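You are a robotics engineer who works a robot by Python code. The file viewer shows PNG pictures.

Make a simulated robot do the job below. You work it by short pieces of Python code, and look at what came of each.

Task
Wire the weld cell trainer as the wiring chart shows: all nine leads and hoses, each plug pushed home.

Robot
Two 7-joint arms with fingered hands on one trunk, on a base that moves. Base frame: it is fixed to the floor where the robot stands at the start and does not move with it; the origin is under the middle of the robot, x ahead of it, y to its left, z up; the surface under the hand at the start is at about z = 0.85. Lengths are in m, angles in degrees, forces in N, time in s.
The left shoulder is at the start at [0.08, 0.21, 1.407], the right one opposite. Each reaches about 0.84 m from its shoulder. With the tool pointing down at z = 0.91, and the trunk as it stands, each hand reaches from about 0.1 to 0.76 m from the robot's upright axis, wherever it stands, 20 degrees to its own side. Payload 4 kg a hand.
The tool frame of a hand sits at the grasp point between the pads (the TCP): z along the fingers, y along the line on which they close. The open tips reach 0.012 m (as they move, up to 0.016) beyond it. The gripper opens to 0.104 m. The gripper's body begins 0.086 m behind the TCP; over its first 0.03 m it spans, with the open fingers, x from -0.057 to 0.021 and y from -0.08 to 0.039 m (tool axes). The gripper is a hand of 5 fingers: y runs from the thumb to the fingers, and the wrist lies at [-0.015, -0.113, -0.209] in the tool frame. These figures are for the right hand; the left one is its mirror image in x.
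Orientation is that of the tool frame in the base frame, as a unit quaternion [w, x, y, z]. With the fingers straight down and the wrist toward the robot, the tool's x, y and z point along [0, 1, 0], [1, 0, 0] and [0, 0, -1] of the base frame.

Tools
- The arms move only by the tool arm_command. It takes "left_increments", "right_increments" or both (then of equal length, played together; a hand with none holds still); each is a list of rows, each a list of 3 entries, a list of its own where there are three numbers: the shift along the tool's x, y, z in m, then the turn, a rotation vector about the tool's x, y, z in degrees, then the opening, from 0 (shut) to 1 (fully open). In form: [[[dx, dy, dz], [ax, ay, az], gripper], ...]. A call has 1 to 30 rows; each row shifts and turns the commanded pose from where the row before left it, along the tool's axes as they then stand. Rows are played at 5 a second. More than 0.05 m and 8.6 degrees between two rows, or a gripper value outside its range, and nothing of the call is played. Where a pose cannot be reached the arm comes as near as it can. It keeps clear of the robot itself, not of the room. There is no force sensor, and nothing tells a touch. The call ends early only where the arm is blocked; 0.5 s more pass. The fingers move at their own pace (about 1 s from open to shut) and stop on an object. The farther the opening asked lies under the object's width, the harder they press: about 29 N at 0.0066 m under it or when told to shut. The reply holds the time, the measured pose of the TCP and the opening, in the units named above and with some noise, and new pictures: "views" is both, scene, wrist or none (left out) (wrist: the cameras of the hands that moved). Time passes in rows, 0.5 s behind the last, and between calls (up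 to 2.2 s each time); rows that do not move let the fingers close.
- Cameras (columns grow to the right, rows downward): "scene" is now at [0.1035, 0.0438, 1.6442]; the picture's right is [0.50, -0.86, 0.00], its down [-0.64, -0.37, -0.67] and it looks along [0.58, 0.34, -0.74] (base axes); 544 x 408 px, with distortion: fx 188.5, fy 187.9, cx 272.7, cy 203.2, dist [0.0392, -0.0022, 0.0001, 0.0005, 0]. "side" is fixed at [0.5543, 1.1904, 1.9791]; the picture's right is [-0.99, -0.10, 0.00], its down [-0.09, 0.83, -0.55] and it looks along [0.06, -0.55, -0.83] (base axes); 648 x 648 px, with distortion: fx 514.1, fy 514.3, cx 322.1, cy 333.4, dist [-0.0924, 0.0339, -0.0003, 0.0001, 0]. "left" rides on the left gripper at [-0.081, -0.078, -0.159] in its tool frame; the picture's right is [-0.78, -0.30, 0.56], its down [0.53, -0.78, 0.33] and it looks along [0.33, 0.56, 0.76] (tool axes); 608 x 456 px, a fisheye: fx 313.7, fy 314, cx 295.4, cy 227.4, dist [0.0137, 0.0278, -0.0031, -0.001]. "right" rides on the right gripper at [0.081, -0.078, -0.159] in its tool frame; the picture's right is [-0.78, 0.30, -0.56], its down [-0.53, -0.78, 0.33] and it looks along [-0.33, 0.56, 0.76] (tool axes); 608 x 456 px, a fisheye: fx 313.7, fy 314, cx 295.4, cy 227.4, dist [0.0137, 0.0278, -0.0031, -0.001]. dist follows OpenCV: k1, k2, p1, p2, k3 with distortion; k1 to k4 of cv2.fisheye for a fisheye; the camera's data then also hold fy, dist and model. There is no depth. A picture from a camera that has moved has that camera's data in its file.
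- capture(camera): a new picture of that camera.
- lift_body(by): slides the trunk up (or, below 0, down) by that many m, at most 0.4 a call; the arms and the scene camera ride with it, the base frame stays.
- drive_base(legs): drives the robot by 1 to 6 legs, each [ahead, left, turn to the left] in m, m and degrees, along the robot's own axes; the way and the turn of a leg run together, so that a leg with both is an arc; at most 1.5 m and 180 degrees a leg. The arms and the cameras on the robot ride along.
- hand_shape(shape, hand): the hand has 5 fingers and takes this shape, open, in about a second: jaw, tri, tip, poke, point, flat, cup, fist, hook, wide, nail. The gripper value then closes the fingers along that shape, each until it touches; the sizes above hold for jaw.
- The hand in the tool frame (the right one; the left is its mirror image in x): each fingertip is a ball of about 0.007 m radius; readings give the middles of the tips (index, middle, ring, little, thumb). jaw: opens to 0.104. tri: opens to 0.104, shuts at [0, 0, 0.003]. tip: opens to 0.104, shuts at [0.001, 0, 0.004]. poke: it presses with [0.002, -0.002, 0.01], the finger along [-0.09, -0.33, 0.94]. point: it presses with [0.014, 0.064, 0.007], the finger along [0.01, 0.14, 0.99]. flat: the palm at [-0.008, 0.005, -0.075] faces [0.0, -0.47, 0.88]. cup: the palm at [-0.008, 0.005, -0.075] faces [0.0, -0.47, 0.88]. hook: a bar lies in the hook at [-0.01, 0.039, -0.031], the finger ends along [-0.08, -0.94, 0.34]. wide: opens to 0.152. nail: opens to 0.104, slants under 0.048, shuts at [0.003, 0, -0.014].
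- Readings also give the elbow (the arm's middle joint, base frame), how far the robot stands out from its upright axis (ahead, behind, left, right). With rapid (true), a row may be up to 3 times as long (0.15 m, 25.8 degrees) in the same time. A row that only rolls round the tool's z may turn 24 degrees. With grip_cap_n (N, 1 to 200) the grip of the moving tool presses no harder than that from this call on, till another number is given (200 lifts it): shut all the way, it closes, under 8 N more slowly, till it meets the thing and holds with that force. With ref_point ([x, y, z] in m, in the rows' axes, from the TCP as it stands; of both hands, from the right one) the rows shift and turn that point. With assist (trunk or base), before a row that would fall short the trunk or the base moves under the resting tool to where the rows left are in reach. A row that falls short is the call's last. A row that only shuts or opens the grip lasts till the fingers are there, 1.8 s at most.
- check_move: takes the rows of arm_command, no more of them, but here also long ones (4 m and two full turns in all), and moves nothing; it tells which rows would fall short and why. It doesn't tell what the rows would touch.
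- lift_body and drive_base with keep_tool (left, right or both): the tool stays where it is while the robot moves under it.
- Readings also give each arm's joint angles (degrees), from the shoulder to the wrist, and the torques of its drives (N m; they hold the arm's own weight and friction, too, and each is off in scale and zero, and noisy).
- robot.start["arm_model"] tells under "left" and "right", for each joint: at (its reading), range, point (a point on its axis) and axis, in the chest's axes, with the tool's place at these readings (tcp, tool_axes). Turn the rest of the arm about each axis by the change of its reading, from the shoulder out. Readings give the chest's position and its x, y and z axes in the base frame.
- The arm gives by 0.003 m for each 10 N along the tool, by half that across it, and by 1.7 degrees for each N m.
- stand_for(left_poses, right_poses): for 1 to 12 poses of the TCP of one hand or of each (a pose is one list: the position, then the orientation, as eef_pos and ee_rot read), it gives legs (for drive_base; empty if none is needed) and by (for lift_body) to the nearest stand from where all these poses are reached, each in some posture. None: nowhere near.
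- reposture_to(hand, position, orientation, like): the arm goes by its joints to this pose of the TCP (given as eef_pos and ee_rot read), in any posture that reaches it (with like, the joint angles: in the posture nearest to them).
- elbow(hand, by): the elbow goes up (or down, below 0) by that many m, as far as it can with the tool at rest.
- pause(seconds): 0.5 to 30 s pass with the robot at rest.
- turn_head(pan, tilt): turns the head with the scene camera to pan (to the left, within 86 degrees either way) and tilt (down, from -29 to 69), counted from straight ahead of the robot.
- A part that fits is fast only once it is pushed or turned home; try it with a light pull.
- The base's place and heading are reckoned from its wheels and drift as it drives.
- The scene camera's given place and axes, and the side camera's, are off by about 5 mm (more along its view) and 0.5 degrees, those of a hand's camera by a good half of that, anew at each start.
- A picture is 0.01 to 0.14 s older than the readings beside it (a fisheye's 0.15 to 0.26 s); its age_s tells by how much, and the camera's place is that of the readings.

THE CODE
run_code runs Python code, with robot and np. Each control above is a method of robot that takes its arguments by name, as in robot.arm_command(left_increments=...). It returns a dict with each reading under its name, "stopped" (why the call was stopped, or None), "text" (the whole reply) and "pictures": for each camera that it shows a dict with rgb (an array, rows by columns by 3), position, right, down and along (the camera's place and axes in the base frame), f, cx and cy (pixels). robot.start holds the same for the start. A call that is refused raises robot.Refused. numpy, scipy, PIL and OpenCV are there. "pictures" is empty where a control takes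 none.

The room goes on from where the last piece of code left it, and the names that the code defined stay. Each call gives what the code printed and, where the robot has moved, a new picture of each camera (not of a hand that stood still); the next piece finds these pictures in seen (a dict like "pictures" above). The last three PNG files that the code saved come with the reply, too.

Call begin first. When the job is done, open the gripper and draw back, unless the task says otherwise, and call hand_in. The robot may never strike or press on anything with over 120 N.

Request:
begin()

```text
The code runs in /workdir/runs/start0.
time_s: 0.0
left_eef_pos: [0.3286, 0.4253, 1.2521]
left_ee_rot: [0.0, 0.707, 0.707, -0.001]
left_grip_width: 0.1035
left_shape: jaw
left_fingertips: [[-0.0058, 0.0583, 0.0031], [0.0112, 0.059, 0.0038], [0.0278, 0.0601, 0.0004], [0.0428, 0.0571, -0.0191], [0.0006, -0.0587, 0.0025]]
left_joint angles: [-71.5, -66.5, 121.5, 118.9, 80.9, -90.7, 0.6]
left_joint torques: [-0.2, -9.54, 3.85, -0.22, -0.02, 0.93, -0.01]
left_elbow: [-0.0208, 0.4606, 1.2792]
right_eef_pos: [0.484, 0.0975, 1.2949]
right_ee_rot: [0.002, 0.707, 0.707, -0.001]
right_grip_width: 0.1035
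right_shape: jaw
right_fingertips: [[0.0062, 0.0577, 0.0028], [-0.0108, 0.059, 0.0038], [-0.0278, 0.0586, -0.0001], [-0.0427, 0.0566, -0.0194], [0.0005, -0.0584, 0.003]]
right_joint angles: [-13.9, 75.3, -49.2, 83.6, 24.7, -115.4, 61.8]
right_joint torques: [0.29, 17.71, 4.11, 3.64, -0.84, 0.49, 0.12]
right_elbow: [0.3632, -0.1564, 1.3176]
trunk travel left (down, up): [-0.782, 0.058]
robot x, y, heading: [0.0028, -0.0011, 0.2]
stands out: [0.561, 0.27, 0.529, 0.286]
chest position: [0.0018, 0.0026, 1.4077]
chest axes: [[1.0, 0.0, -0.0019], [0.0, 1.0, -0.0017], [0.0019, 0.0017, 1.0]]
head pan, tilt: [30.3, 47.7]
at 0 s; pictures: scene, right, left, side
```

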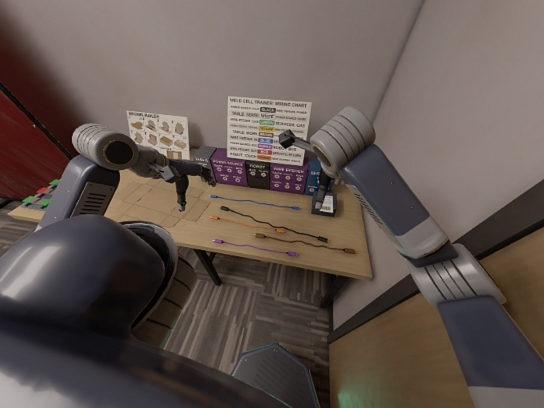

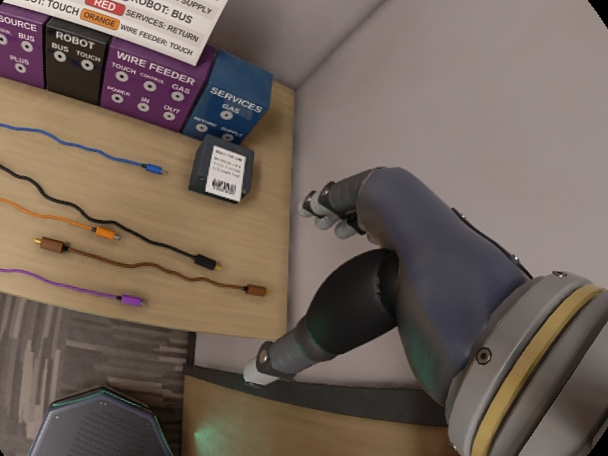

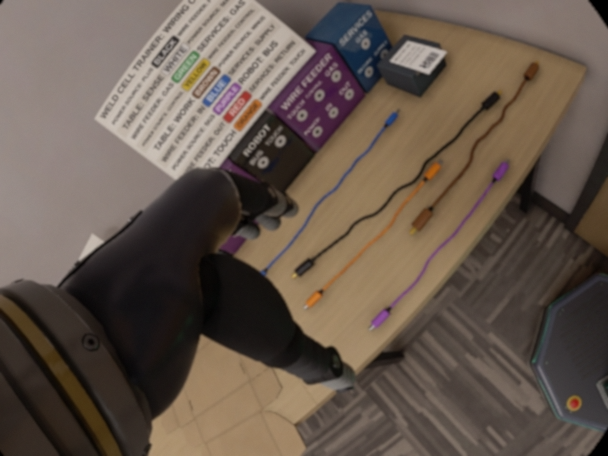

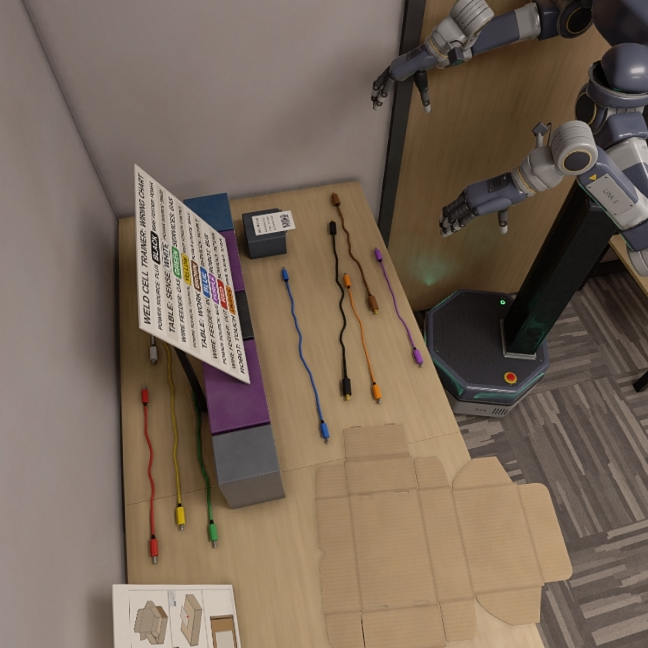

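```python
import json, os
print(robot.start.keys())
print(json.dumps(robot.start['arm_model'],default=lambda o:o.tolist() if hasattr(o,'tolist') else str(o)))
for k,v in robot.start['pictures'].items():
    print(k,{a:(b if a!='rgb' else b.shape) for a,b in v.items()})
print(os.getcwd(), os.listdir('.'))
print([m for m in dir(robot) if not m.startswith('_')])
from PIL import Image
def save(name,rgb,box=None,s=1):
    im=Image.fromarray(np.asarray(rgb).astype(np.uint8))
    if box: im=im.crop(box)
    if s!=1: im=im.resize((int(im.width*s),int(im.height*s)),Image.BICUBIC)
    im.save(name)
P=robot.start['pictures']
save('a.png',P['side']['rgb'],(100,150,460,600),2.5)
save('b.png',P['scene']['rgb'],(170,80,390,290),5)
save('c.png',P['right']['rgb'],(0,0,320,330),3)
```

```text
dict_keys(['stopped', 'text', 'time_s', 'left_eef_pos', 'left_ee_rot', 'left_grip_width', 'left_shape', 'left_fingertips', 'left_joint angles', 'left_joint torques', 'left_elbow', 'right_eef_pos', 'right_ee_rot', 'right_grip_width', 'right_shape', 'right_fingertips', 'right_joint angles', 'right_joint torques', 'right_elbow', 'trunk travel left (down, up)', 'robot x, y, heading', 'stands out', 'chest position', 'chest axes', 'head pan, tilt', 'pictures', 'arm_model'])
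{"left": {"at": [-71.52, -66.45, 121.47, 118.85, 80.92, -90.71, 0.57], "range": [[-107.0, 107.0], [-66.0, 124.0], [-147.0, 147.0], [2.0, 147.0], [-164.0, 164.0], [-115.0, 115.0], [-172.0, 172.0]], "point": [[0.0771, 0.2075, 0.0706], [0.0773, 0.2077, 0.0006], [0.0512, 0.286, -0.0353], [-0.0245, 0.4593, -0.1286], [0.0492, 0.4386, -0.0674], [0.2103, 0.4365, 0.0578], [0.2525, 0.4366, 0.002]], "axis": [[-0.0019, -0.0017, 1.0], [-0.9484, -0.317, -0.0024], [0.2899, -0.8701, 0.3986], [0.6047, -0.1563, -0.7809], [-0.7896, 0.0104, -0.6135], [-0.0073, -0.9999, -0.0076], [-0.6037, -0.0016, 0.7972]], "slides": [false, false, false, false, false, false, false], "tcp": [0.3242, 0.4219, -0.1512], "tool_axes": [[-0.0006, 1.0, 0.0016], [1.0, 0.0006, 0.0024], [0.0024, 0.0016, -1.0]]}, "right": {"at": [-13.9, 75.33, -49.24, 83.65, 24.74, -115.36, 61.78], "range": [[-107.0, 107.0], [-66.0, 124.0], [-147.0, 147.0], [2.0, 147.0], [-164.0, 164.0], [-115.0, 115.0], [-172.0, 172.0]], "point": [[0.0771, -0.2125, 0.0699], [0.0773, -0.2123, -0.0001], [0.1618, -0.1914, -0.0227], [0.3596, -0.158, -0.0881], [0.3487, -0.0846, -0.024], [0.3653, 0.0776, 0.0987], [0.4076, 0.0777, 0.0429]], "axis": [[0.0019, 0.0017, -1.0], [0.2403, -0.9707, -0.0011], [0.9395, 0.2328, -0.2511], [0.3417, -0.5889, 0.7325], [0.0814, 0.795, 0.6011], [0.7021, -0.4738, 0.5315], [0.6044, 0.0018, -0.7967]], "slides": [false, false, false, false, false, false, false], "tcp": [0.4794, 0.0931, -0.1102], "tool_axes": [[-0.0002, 1.0, 0.0021], [1.0, 0.0002, 0.0032], [0.0032, 0.0021, -1.0]]}}
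scene {'position': array([0.1035, 0.0438, 1.6442]), 'right': array([ 5.047e-01, -8.633e-01,  5.000e-04]), 'down': array([-0.6402, -0.3747, -0.6706]), 'along': array([ 0.5791,  0.3382, -0.7418]), 'f': 188.5, 'cx': 272.7, 'cy': 203.2, 'fy': 187.9, 'dist': array([ 0.0392, -0.0022,  0.0001,  0.0005,  0.    ]), 'model': 'radial', 'age_s': 0.091, 'rgb': (408, 544, 3)}
right {'position': array([0.4062, 0.1776, 1.4549]), 'right': array([ 0.2968, -0.7743,  0.5589]), 'down': array([-0.7769, -0.5361, -0.3302]), 'along': array([ 0.5553, -0.3362, -0.7606]), 'f': 313.7, 'cx': 295.4, 'cy': 227.4, 'fy': 314.0, 'dist': array([ 0.0137,  0.0278, -0.0031, -0.001 ]), 'model': 'fisheye', 'age_s': 0.229, 'rgb': (456, 608, 3)}
left {'position': array([0.2512, 0.3444, 1.4136]), 'right': array([-0.2976, -0.7769, -0.5548]), 'down': array([-0.7773,  0.5346, -0.3318]), 'along': array([ 0.5543,  0.3325, -0.763 ]), 'f': 313.7, 'cx': 295.4, 'cy': 227.4, 'fy': 314.0, 'dist': array([ 0.0137,  0.0278, -0.0031, -0.001 ]), 'model': 'fisheye', 'age_s': 0.175, 'rgb': (456, 608, 3)}
side {'position': array([0.5543, 1.1904, 1.9791]), 'right': array([-0.9946, -0.1042,  0.    ]), 'down': array([-0.087 ,  0.8305, -0.5502]), 'along': array([ 0.0573, -0.5472, -0.835 ]), 'f': 514.1, 'cx': 322.1, 'cy': 333.4, 'fy': 514.3, 'dist': array([-0.0924,  0.0339, -0.0003,  0.0001,  0.    ]), 'model': 'radial', 'age_s': 0.092, 'rgb': (648, 648, 3)}
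/workdir/runs/start0 ['now.json', '.link', '.new', '.mark', '.shown', 'printed.txt', 'pics']
['Refused', 'start']
at 0 s; pictures: a.png, b.png, c.png
```

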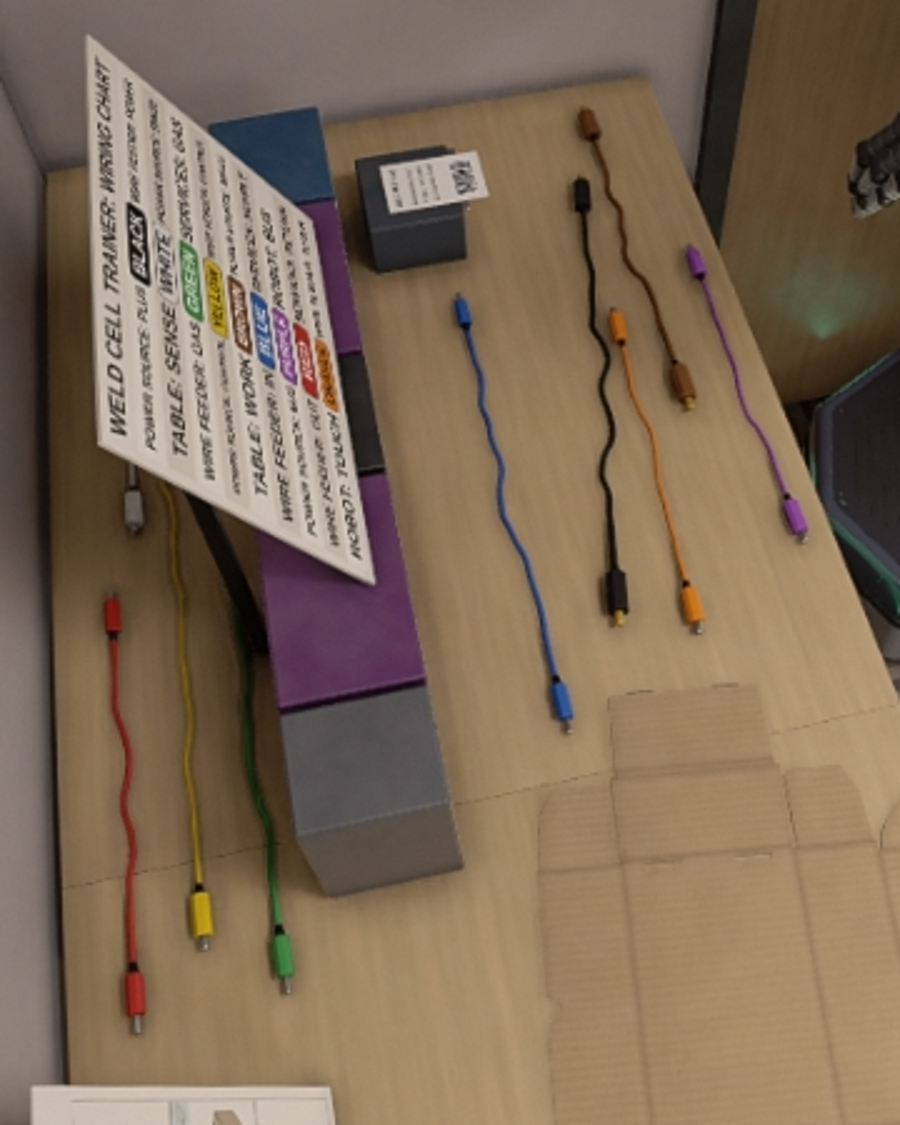

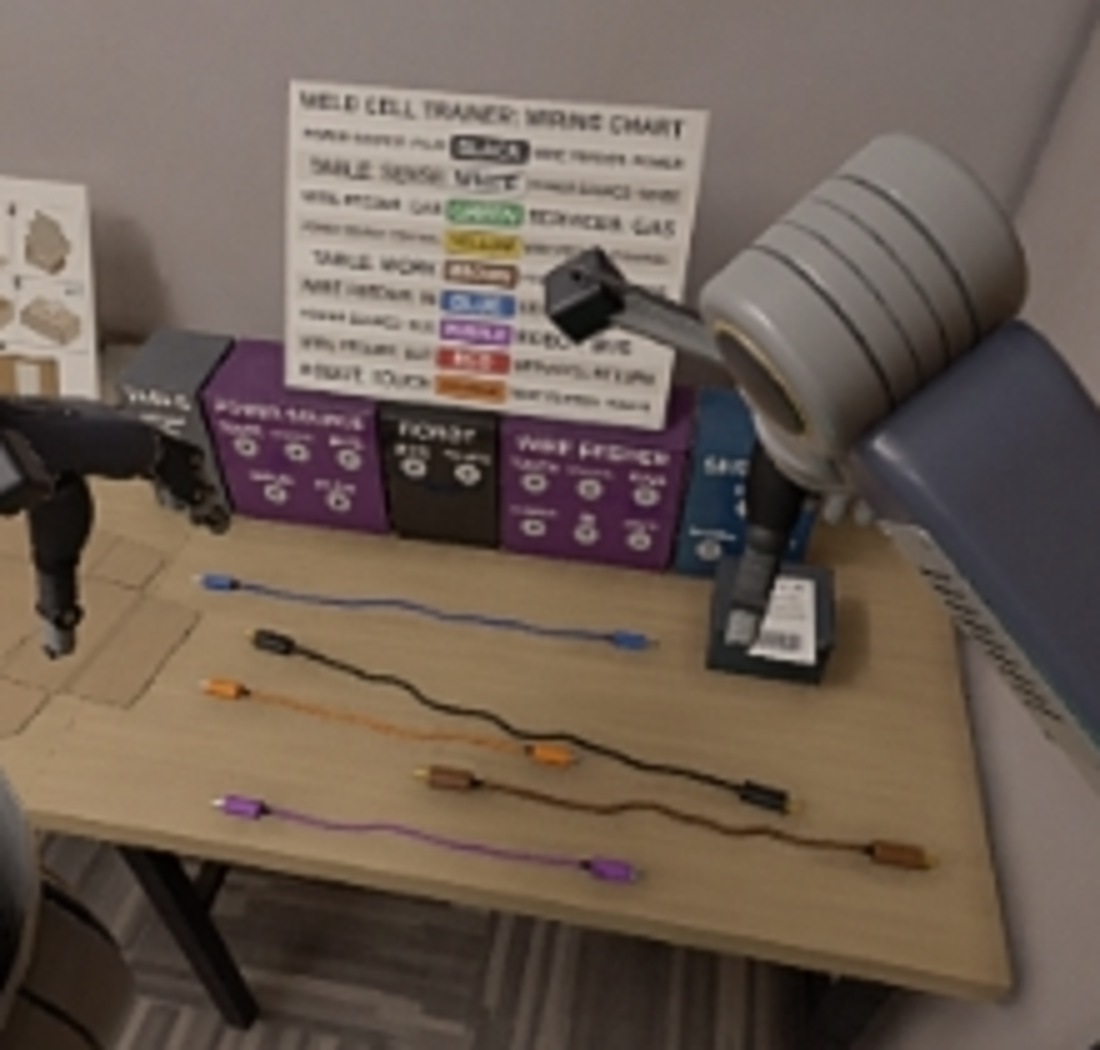

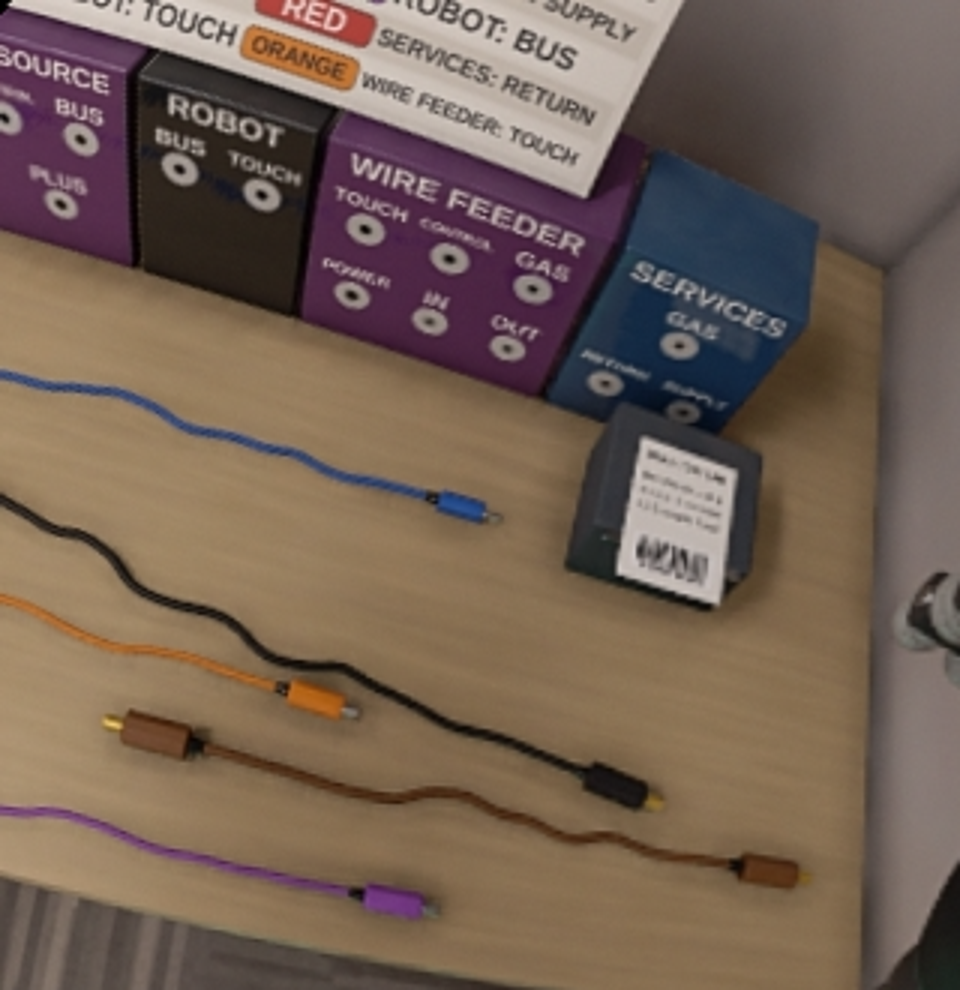

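```python
lib = r'''
import numpy as np, cv2, json, pickle, time
from PIL import Image, ImageDraw
from scipy.spatial.transform import Rotation as Rot
from scipy.optimize import least_squares
np.set_printoptions(precision=4,suppress=True,linewidth=150)
def save(name,rgb,box=None,s=1):
    im=Image.fromarray(np.asarray(rgb).astype(np.uint8))
    if box: im=im.crop(box)
    if s!=1: im=im.resize((int(im.width*s),int(im.height*s)),Image.BICUBIC)
    im.save(name)
def camR(c):
    R=np.array([c['right'],c['down'],c['along']],float).T
    u,s,vt=np.linalg.svd(R); return u@vt
def proj(c,P):
    P=np.asarray(P,float); sh=P.shape[:-1]
    X=(P.reshape(-1,3)-np.asarray(c['position']))@camR(c)
    d=np.asarray(c['dist'])
    if c['model']=='fisheye':
        r=np.hypot(X[:,0],X[:,1])+1e-12
        th=np.arctan2(r,X[:,2]); t2=th*th
        td=th*(1+t2*(d[0]+t2*(d[1]+t2*(d[2]+t2*d[3]))))
        td=np.where(th>1.5,th*3,td)
        x=X[:,0]/r*td; y=X[:,1]/r*td
    else:
        z=np.maximum(X[:,2],1e-4)
        a=X[:,0]/z;b=X[:,1]/z;r2=np.minimum(a*a+b*b,6)
        k=1+r2*(d[0]+r2*(d[1]+r2*d[4]))
        x=a*k+2*d[2]*a*b+d[3]*(r2+2*a*a); y=b*k+d[2]*(r2+2*b*b)+2*d[3]*a*b
    return np.stack([c['f']*x+c['cx'],c['fy']*y+c['cy']],-1).reshape(sh+(2,))
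def ray(c,uv):
    uv=np.asarray(uv,float); sh=uv.shape[:-1]; uv=uv.reshape(-1,2)
    x=(uv[:,0]-c['cx'])/c['f']; y=(uv[:,1]-c['cy'])/c['fy']; d=np.asarray(c['dist'])
    if c['model']=='fisheye':
        td=np.hypot(x,y)+1e-12; th=td.copy()
        for i in range(30):
            t2=th*th; th=td/(1+t2*(d[0]+t2*(d[1]+t2*(d[2]+t2*d[3]))))
        v=np.stack([x/td*np.sin(th),y/td*np.sin(th),np.cos(th)],-1)
    else:
        a=x.copy();b=y.copy()
        for i in range(40):
            r2=a*a+b*b;k=1+r2*(d[0]+r2*(d[1]+r2*d[4]))
            a,b=(x-2*d[2]*a*b-d[3]*(r2+2*a*a))/k,(y-d[2]*(r2+2*b*b)-2*d[3]*a*b)/k
        v=np.stack([a,b,np.ones_like(a)],-1); v/=np.linalg.norm(v,axis=1)[:,None]
    return (v@camR(c).T).reshape(sh+(3,))
def onz(c,uv,z):
    v=ray(c,uv); p=np.asarray(c['position']); t=(z-p[2])/v[...,2]
    return p+v*t[...,None]
def onplane(c,uv,p0,n):
    v=ray(c,uv); p=np.asarray(c['position']); t=((np.asarray(p0)-p)@n)/(v@n)
    return p+v*t[...,None]
def tri(obs):
    A=np.zeros((3,3));b=np.zeros(3)
    for c,uv in obs:
        v=ray(c,uv);M=np.eye(3)-np.outer(v,v);A+=M;b+=M@np.asarray(c['position'])
    p=np.linalg.solve(A,b)
    return p,[round(float(np.linalg.norm(proj(c,p)-uv)),1) for c,uv in obs]
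def ortho(c,o,ex,ey,w,h,res):
    jj,ii=np.meshgrid(np.arange(int(w/res)),np.arange(int(h/res)))
    P=np.asarray(o)+jj[...,None]*res*np.asarray(ex)+ii[...,None]*res*np.asarray(ey)
    uv=proj(c,P).astype(np.float32)
    return cv2.remap(np.asarray(c['rgb']).astype(np.uint8),uv[...,0],uv[...,1],cv2.INTER_CUBIC)
def top(c,x0,x1,y0,y1,z,res=0.001,grid=0.05):
    im=ortho(c,[x1,y1,z],[0,-1,0],[-1,0,0],y1-y0,x1-x0,res).copy()
    if grid:
        for x in np.arange(np.ceil(x0/grid)*grid,x1,grid):
            r=int(round((x1-x)/res)); cv2.line(im,(0,r),(8,r),(255,255,0),1); cv2.putText(im,'%.2f'%x,(10,r+4),0,0.4,(255,255,0),1)
            for y in np.arange(np.ceil(y0/grid)*grid,y1,grid):
                cv2.drawMarker(im,(int(round((y1-y)/res)),r),(0,255,255),cv2.MARKER_CROSS,5,1)
        for y in np.arange(np.ceil(y0/grid)*grid,y1,grid):
            q=int(round((y1-y)/res)); cv2.putText(im,'%.2f'%y,(q-14,14),0,0.4,(255,255,0),1)
    return im
def q2R(q): return Rot.from_quat([q[1],q[2],q[3],q[0]]).as_matrix()
def R2q(R):
    q=Rot.from_matrix(R).as_quat(); return [float(q[3]),float(q[0]),float(q[1]),float(q[2])]
def rv(v): return Rot.from_rotvec(np.radians(np.asarray(v,float))).as_matrix()
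def unit(v): v=np.asarray(v,float); return v/np.linalg.norm(v)
'''
open('lib.py','w').write(lib); exec(lib)
P0=robot.start['pictures']
def S(u,v): return (100+u/2.5-0.3,150+v/2.5-0.3)
def Rr(u,v): return (u/3-0.33,v/3-0.33)
for n,a,b,l in [('blue R',S(462,312),Rr(462,507),(392,118)),('orangeR',S(617,326),Rr(315,699),(432,171)),('brownL',S(681,381),Rr(156,734),(422,218)),('brownR',S(589,123),Rr(767,871),(531,70)),('blackR',S(582,196),Rr(617,785),(490,101)),('purpR',S(696,263),Rr(394,901),(501,171))]:
    print(n,tri([(P0['side'],a),(P0['right'],b),(P0['left'],l)]))
save('a.png',top(P0['side'],0.15,1.05,-0.1,1.1,0.85,0.001))
save('b.png',top(P0['right'],0.15,1.05,-0.1,1.1,0.85,0.001))
```

```text
blue R (array([0.757 , 0.2661, 0.8572]), [0.6, 2.2, 2.5])
orangeR (array([0.5802, 0.2704, 0.8585]), [0.6, 2.0, 2.2])
brownL (array([0.5051, 0.3406, 0.8605]), [0.6, 2.2, 2.5])
brownR (array([ 0.6412, -0.0535,  0.8636]), [0.6, 2.3, 2.9])
blackR (array([0.6398, 0.0711, 0.8586]), [0.4, 1.9, 2.2])
purpR (array([0.497 , 0.1624, 0.8558]), [0.5, 2.4, 2.9])
at 0 s; pictures: a.png, b.png
```

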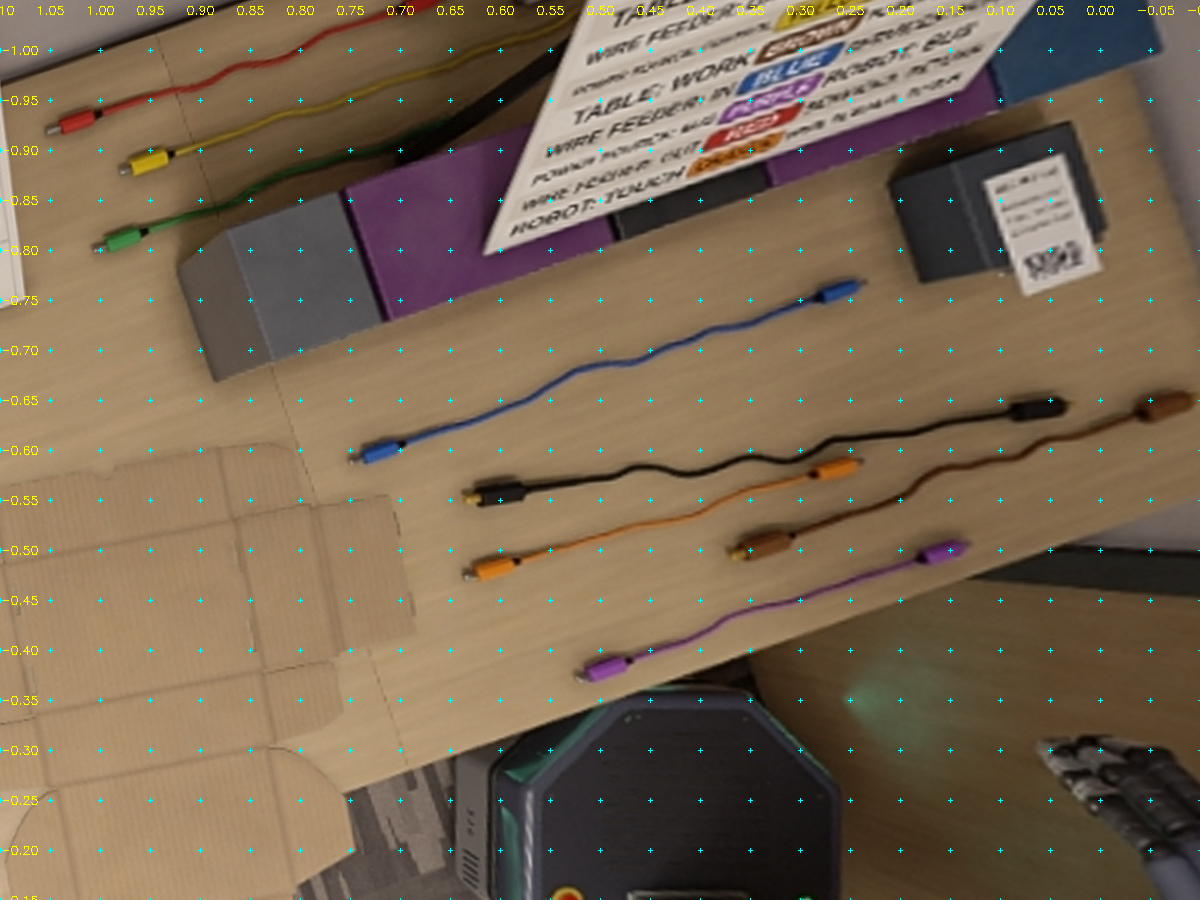

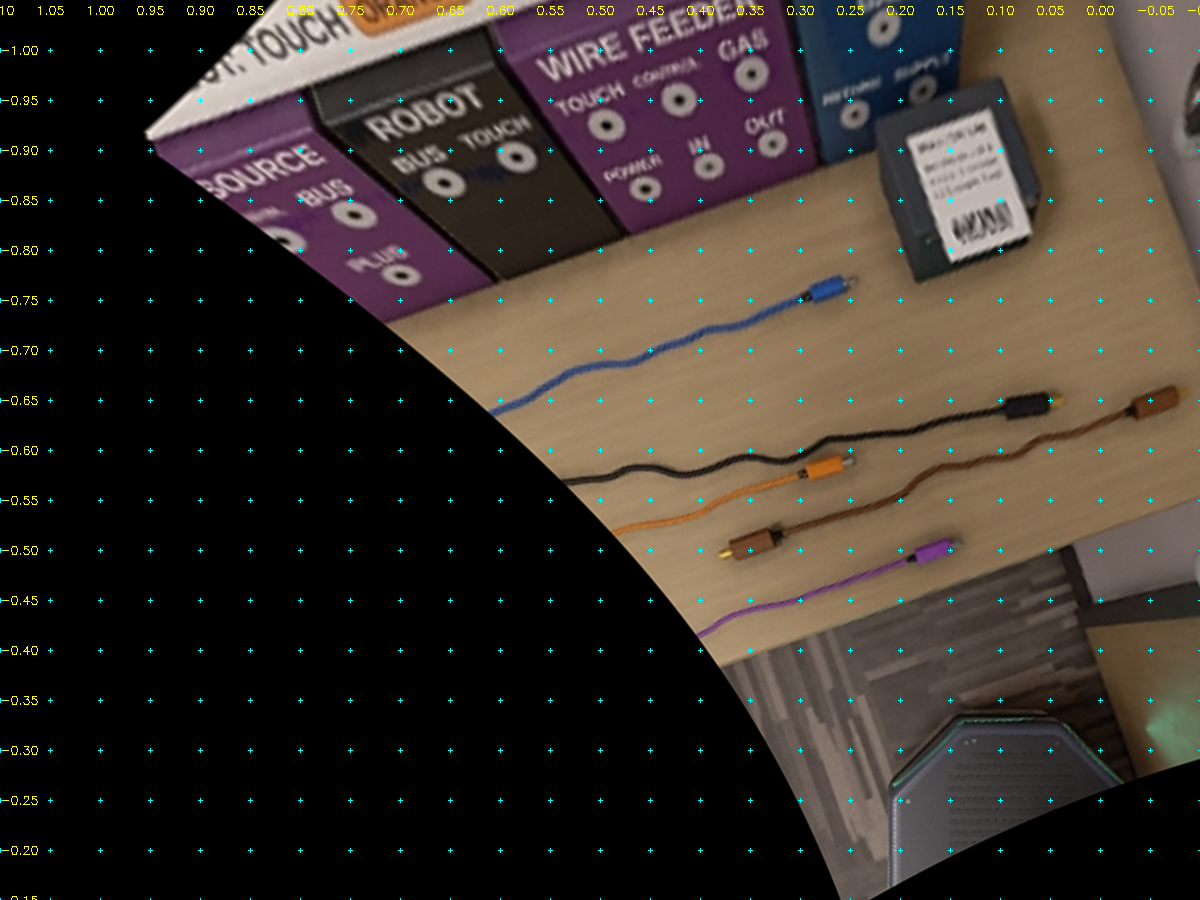

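```python
import datetime; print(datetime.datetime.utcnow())
for sh in ['tri','tip','nail']:
    r=robot.hand_shape(shape=sh,hand='right')
    print(sh,r['right_grip_width'],r['right_fingertips'])
    for g in [0.4,0.17,0.0]:
        r=robot.arm_command(right_increments=[[[0,0,0],[0,0,0],g]]*2,views='wrist')
        print('  ',g,r['right_grip_width'],r['right_fingertips'], r['time_s'])
        if g==0.17: save(sh+'.png',r['pictures']['right']['rgb'],None,1.5)
print(r['text'])
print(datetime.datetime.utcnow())
```

```text
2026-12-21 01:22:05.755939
tri 0.1023 [[0.0083, 0.0582, 0.0033], [-0.009, 0.0589, 0.0045], [-0.0252, -0.0082, -0.0499], [-0.0361, -0.009, -0.0562], [0.0005, -0.0584, 0.003]]
   0.4 0.0418 [[0.0087, 0.0274, 0.0035], [-0.0091, 0.0283, 0.0036], [-0.0253, -0.0073, -0.0545], [-0.0362, -0.0079, -0.0617], [0.0, -0.0281, 0.0032]] 3.5
   0.17 0.0161 [[0.0092, 0.0154, 0.0047], [-0.0095, 0.016, 0.0036], [-0.0253, -0.0073, -0.0545], [-0.0362, -0.0079, -0.0617], [0.0001, -0.0152, 0.0037]] 4.8
   0.0 0.0 [[0.0073, 0.0023, 0.0037], [-0.0076, 0.0015, 0.0028], [-0.0251, -0.0077, -0.0566], [-0.0356, -0.0083, -0.0639], [0.0002, -0.0036, 0.0025]] 6.2
tip 0.0959 [[0.002, 0.0528, 0.0038], [-0.0092, -0.0058, -0.0453], [-0.0251, -0.0077, -0.0566], [-0.0361, -0.0076, -0.0633], [-0.0003, -0.0541, 0.0027]]
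   0.4 0.0419 [[-0.0004, 0.0277, 0.0041], [-0.009, -0.003, -0.0479], [-0.0252, -0.0066, -0.0546], [-0.0353, -0.0083, -0.0624], [0.0004, -0.0291, 0.0028]] 8.8
   0.17 0.0133 [[0.0007, 0.0128, 0.0035], [-0.009, -0.003, -0.0479], [-0.0253, -0.0073, -0.0565], [-0.0353, -0.0083, -0.0624], [-0.0002, -0.0141, 0.0027]] 10.2
   0.0 0.0003 [[0.0016, 0.0043, 0.0042], [-0.0093, -0.0046, -0.0507], [-0.0246, -0.0075, -0.06], [-0.0358, -0.0077, -0.0659], [-0.0039, -0.0021, 0.0021]] 11.5
nail 0.0934 [[0.0, 0.0558, 0.0033], [-0.0089, -0.0043, -0.048], [-0.0253, -0.0077, -0.0558], [-0.0372, -0.0077, -0.0624], [-0.0013, -0.0524, 0.0035]]
   0.4 0.0414 [[0.0019, 0.026, -0.0142], [-0.0091, -0.0046, -0.047], [-0.0248, -0.0067, -0.0555], [-0.0371, -0.0082, -0.0626], [0.001, -0.0296, -0.0152]] 14.2
   0.17 0.0167 [[0.0031, 0.0162, -0.0126], [-0.0091, -0.0046, -0.047], [-0.0248, -0.0067, -0.0555], [-0.0352, -0.0082, -0.0615], [0.0029, -0.0175, -0.0144]] 15.5
   0.0 0.0002 [[0.0036, 0.0035, -0.0138], [-0.0086, -0.0033, -0.0492], [-0.0242, -0.0068, -0.0569], [-0.0365, -0.0077, -0.0621], [0.0025, -0.0071, -0.0152]] 17.0
time_s: 17.0
left_eef_pos: [0.3282, 0.4256, 1.2523]
left_ee_rot: [0.0, 0.707, 0.707, -0.002]
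left_grip_width: 0.1035
left_shape: jaw
left_fingertips: [[-0.0058, 0.0583, 0.0031], [0.0112, 0.059, 0.0038], [0.0278, 0.0601, 0.0004], [0.0428, 0.0571, -0.0191], [0.0006, -0.0587, 0.0025]]
left_joint angles: [-71.5, -66.5, 121.6, 118.8, 81.1, -90.8, 0.5]
left_joint torques: [-0.18, -9.47, 3.87, -0.18, -0.02, 0.93, 0.01]
left_elbow: [-0.0233, 0.461, 1.2809]
right_eef_pos: [0.483, 0.0957, 1.2944]
right_ee_rot: [0.001, 0.707, 0.707, -0.001]
right_grip_width: 0.0002
right_shape: nail
right_fingertips: [[0.0036, 0.0035, -0.0138], [-0.0086, -0.0033, -0.0492], [-0.0242, -0.0068, -0.0569], [-0.0365, -0.0077, -0.0621], [0.0025, -0.0071, -0.0152]]
right_joint angles: [-13.2, 75.9, -50.1, 84.1, 26.0, -115.4, 62.5]
right_joint torques: [0.38, 17.42, 4.15, 3.77, -0.74, 0.45, 0.11]
right_elbow: [0.364, -0.1606, 1.32]
right joints allow a turn about the tool's z of: [60.0, -150.0]
trunk travel left (down, up): [-0.782, 0.058]
robot x, y, heading: [0.0028, -0.0011, 0.2]
stands out: [0.532, 0.27, 0.529, 0.285]
chest position: [0.0018, 0.0026, 1.4074]
chest axes: [[1.0, 0.0, -0.0019], [0.0, 1.0, -0.0016], [0.0019, 0.0016, 1.0]]
head pan, tilt: [30.3, 47.7]
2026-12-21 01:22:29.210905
at 17 s; pictures: scene, right, side, tri.png, tip.png, nail.png
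```

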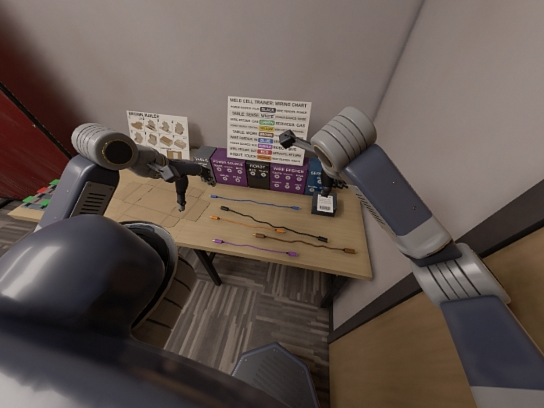

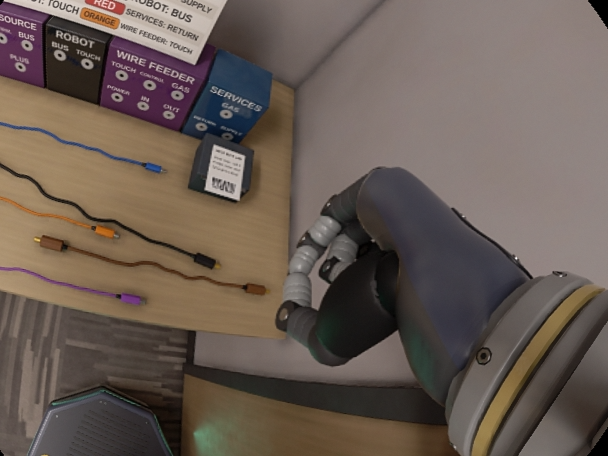

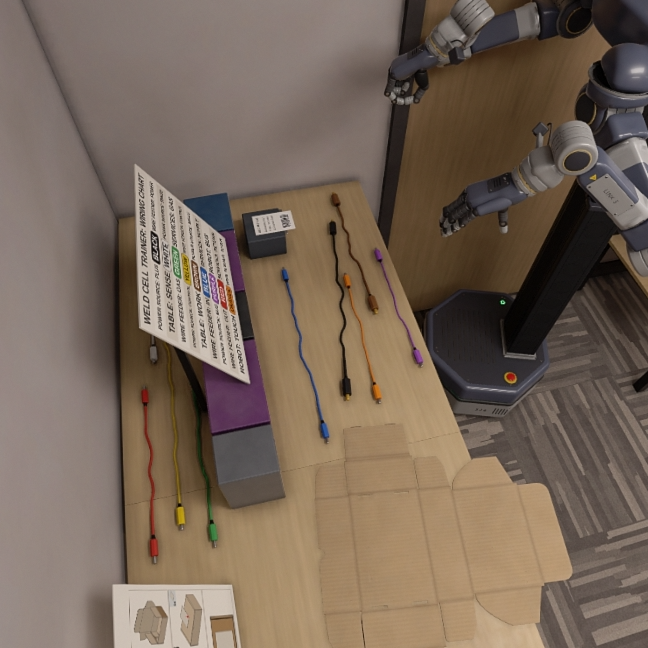

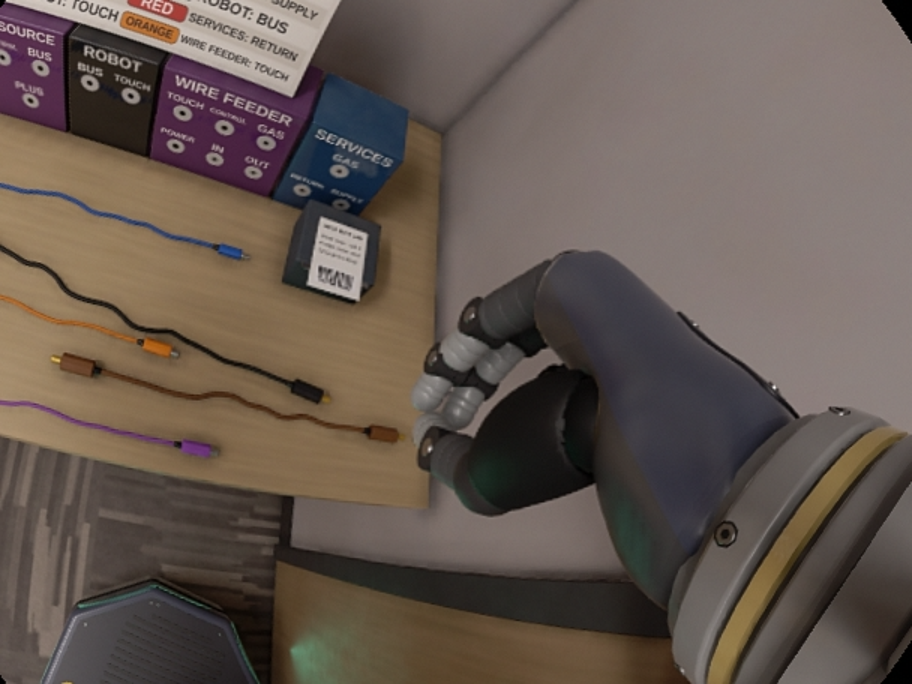

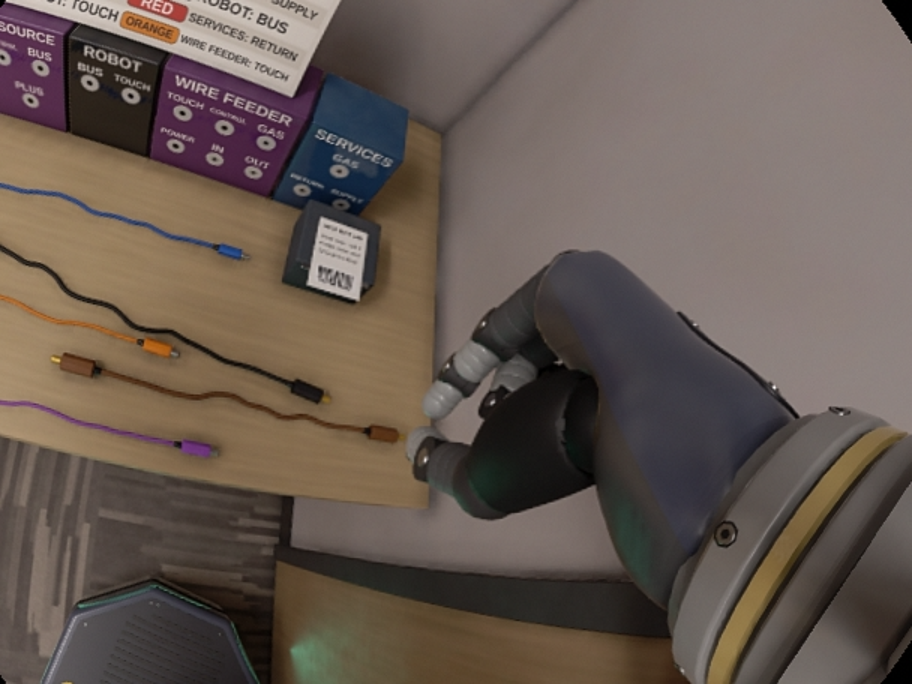

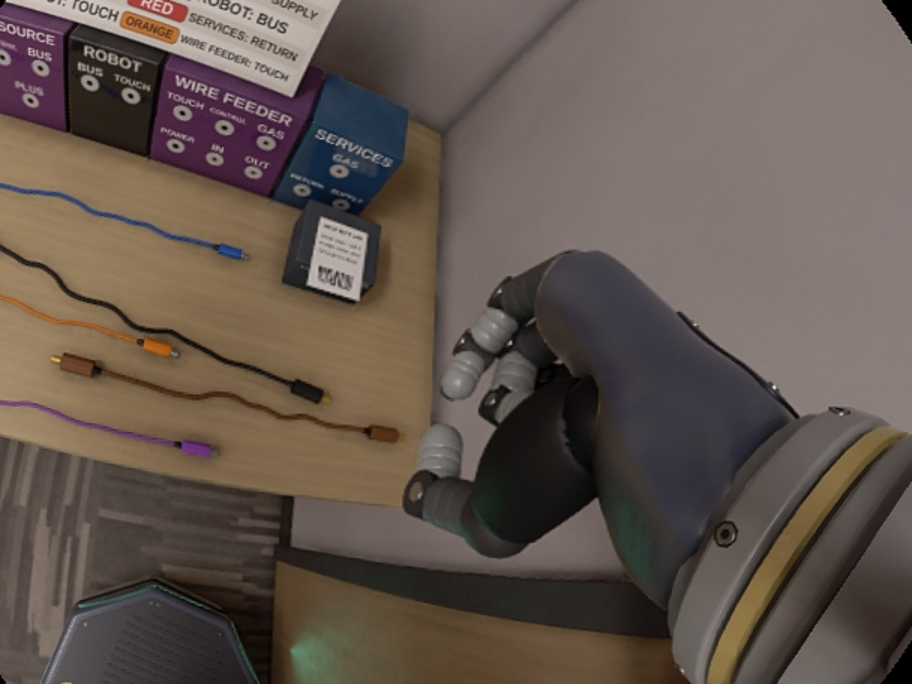

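```python
r=robot.hand_shape(shape='tip',hand='right')
ims=[];LOOK=[]
for pan,tilt in [(80,45),(20,69),(-60,45),(20,25)]:
    r=robot.turn_head(pan=pan,tilt=tilt); LOOK.append(r['pictures']['scene']); ims.append(r['pictures']['scene']['rgb'])
save('a.png',np.vstack([np.hstack(ims[:2]),np.hstack(ims[2:])]),None,1.3)
r=robot.turn_head(pan=20,tilt=48)
```

```text
at 26 s; pictures: scene, right, side, a.png
```

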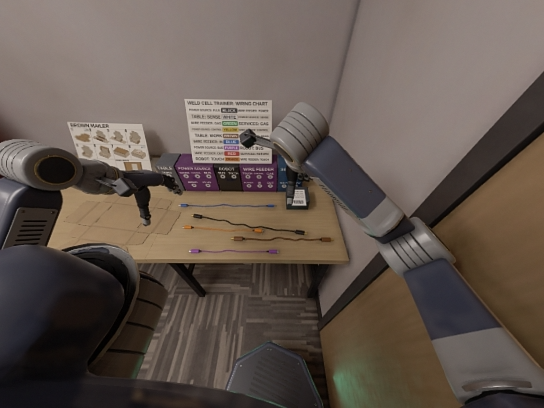

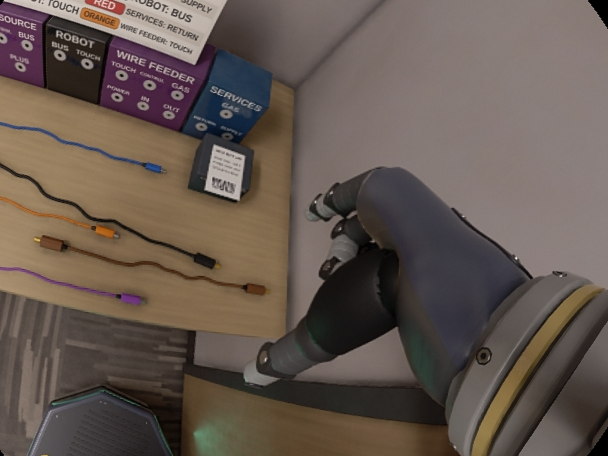

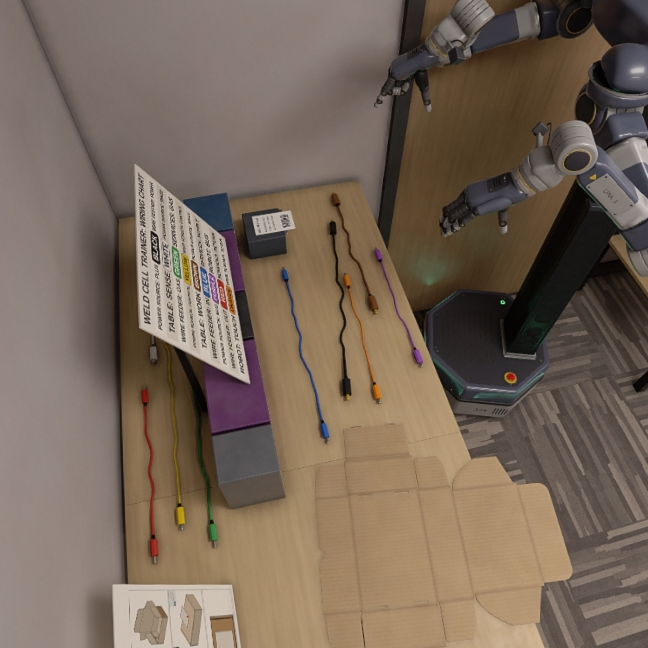

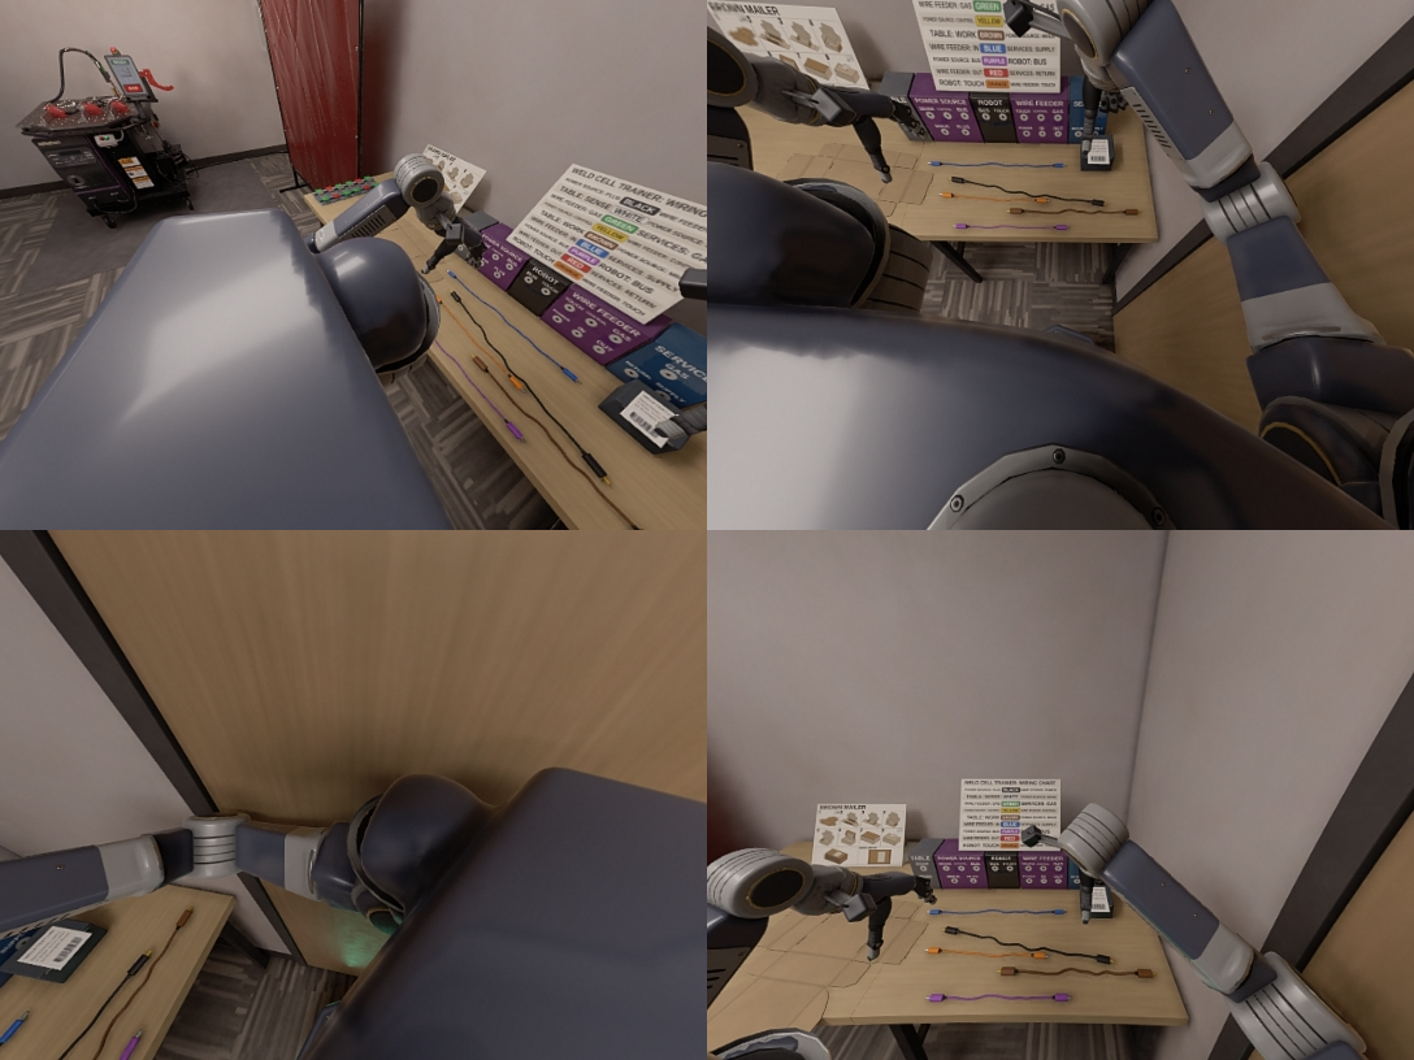

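```python
lib2=r'''
AM=robot.start['arm_model']
def fk_chest(h,q):
    m=AM[h]; R=np.eye(3); t=np.zeros(3); pts=[]; axs=[]
    for i in range(7):
        a=unit(m['axis'][i]); p=np.array(m['point'][i])
        pts.append(R@p+t); axs.append(R@a)
        th=np.radians(q[i]-m['at'][i]); K=np.array([[0,-a[2],a[1]],[a[2],0,-a[0]],[-a[1],a[0],0]])
        Ri=np.eye(3)+np.sin(th)*K+(1-np.cos(th))*K@K
        t=R@(p-Ri@p)+t; R=R@Ri
    return R@np.array(m['tcp'])+t, R@np.array(m['tool_axes']).T, np.array(pts), np.array(axs)
def chest_of(r): return np.array(r['chest position']), np.array(r['chest axes']).T
def fk(h,q,ch):
    p,R,pts,axs=fk_chest(h,q); c,C=ch
    return C@p+c, C@R, pts@C.T+c, axs@C.T
def jac(h,q,ch):
    p,R,pts,axs=fk(h,q,ch)
    return np.vstack([np.cross(axs,p-pts).T,axs.T])
def ik(h,p,R,ch,q0,marg=3,it=80):
    rg=np.array(AM[h]['range']); lo=rg[:,0]+marg; hi=rg[:,1]-marg
    q=np.clip(np.array(q0,float),lo,hi)
    for k in range(it):
        pp,RR,pts,axs=fk(h,q,ch)
        e=np.r_[p-pp,0.25*Rot.from_matrix(R@RR.T).as_rotvec()]
        if np.linalg.norm(e)<2e-4: break
        J=np.vstack([np.cross(axs,pp-pts).T,0.25*axs.T])
        for rep in range(3):
            dq=J.T@np.linalg.solve(J@J.T+3e-4*np.eye(6),e)
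            bad=((q<=lo+1e-6)&(dq<0))|((q>=hi-1e-6)&(dq>0))
            if not bad.any(): break
            J[:,bad]=0
        dq=np.degrees(dq); m=np.abs(dq).max()
        if m>15: dq*=15/m
        q=np.clip(q+dq,lo,hi)
    return q,float(np.linalg.norm(e))
def margin(h,q):
    rg=np.array(AM[h]['range']); return float(np.min(np.minimum(q-rg[:,0],rg[:,1]-q)))
'''
open('lib2.py','w').write(lib2); exec(lib2)
for h in ['left','right']:
    p,R,pts,axs=fk(h,r[h+'_joint angles'],chest_of(r)); print(p,r[h+'_eef_pos'],pts[3],r[h+'_elbow'])
A=19.2; RT=rv([0,0,A])
def T(p): return np.asarray(p)@RT
def W(p): return np.asarray(p)@RT.T
c=seen['scene']
for n,uv,z in [('leg foot',(203,296),0),('rleg foot',(313,292),0),('wall floor',(320,328),0),('wall floor2',(327,400),0),('table FR',(349,263),.85),('table F',(170,262),.85)]:
    print(n,T(onz(c,uv,z)))
def topT(c,u0,u1,v0,v1,z,res=0.001,grid=0.05):
    cc=dict(c)
    for k in ['position','right','down','along']: cc[k]=T(c[k])
    return top(cc,u0,u1,v0,v1,z,res,grid)
save('a.png',topT(seen['side'],0.3,1.35,-0.45,1.05,0.85,0.0012))
save('b.png',topT(seen['scene'],-0.2,1.4,-0.6,1.2,0.0,0.002,0.1))
save('c.png',seen['scene']['rgb'],(130,220,380,408),4)
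```

```text
[0.3257 0.424  1.2557] [0.3286, 0.4252, 1.2524] [-0.0227  0.4621  1.2788] [-0.0233, 0.461, 1.2809]
[0.4799 0.0937 1.2971] [0.4831, 0.0957, 1.2944] [ 0.3628 -0.159   1.3219] [0.364, -0.1606, 1.32]
leg foot [0.5746 0.5586 0.    ]
rleg foot [ 0.6159 -0.3304  0.    ]
wall floor [ 0.3733 -0.3478  0.    ]
wall floor2 [ 0.0241 -0.3307  0.    ]
table FR [ 0.4788 -0.3357  0.85  ]
table F [0.4727 0.4459 0.85  ]
at 26 s; pictures: a.png, b.png, c.png
```

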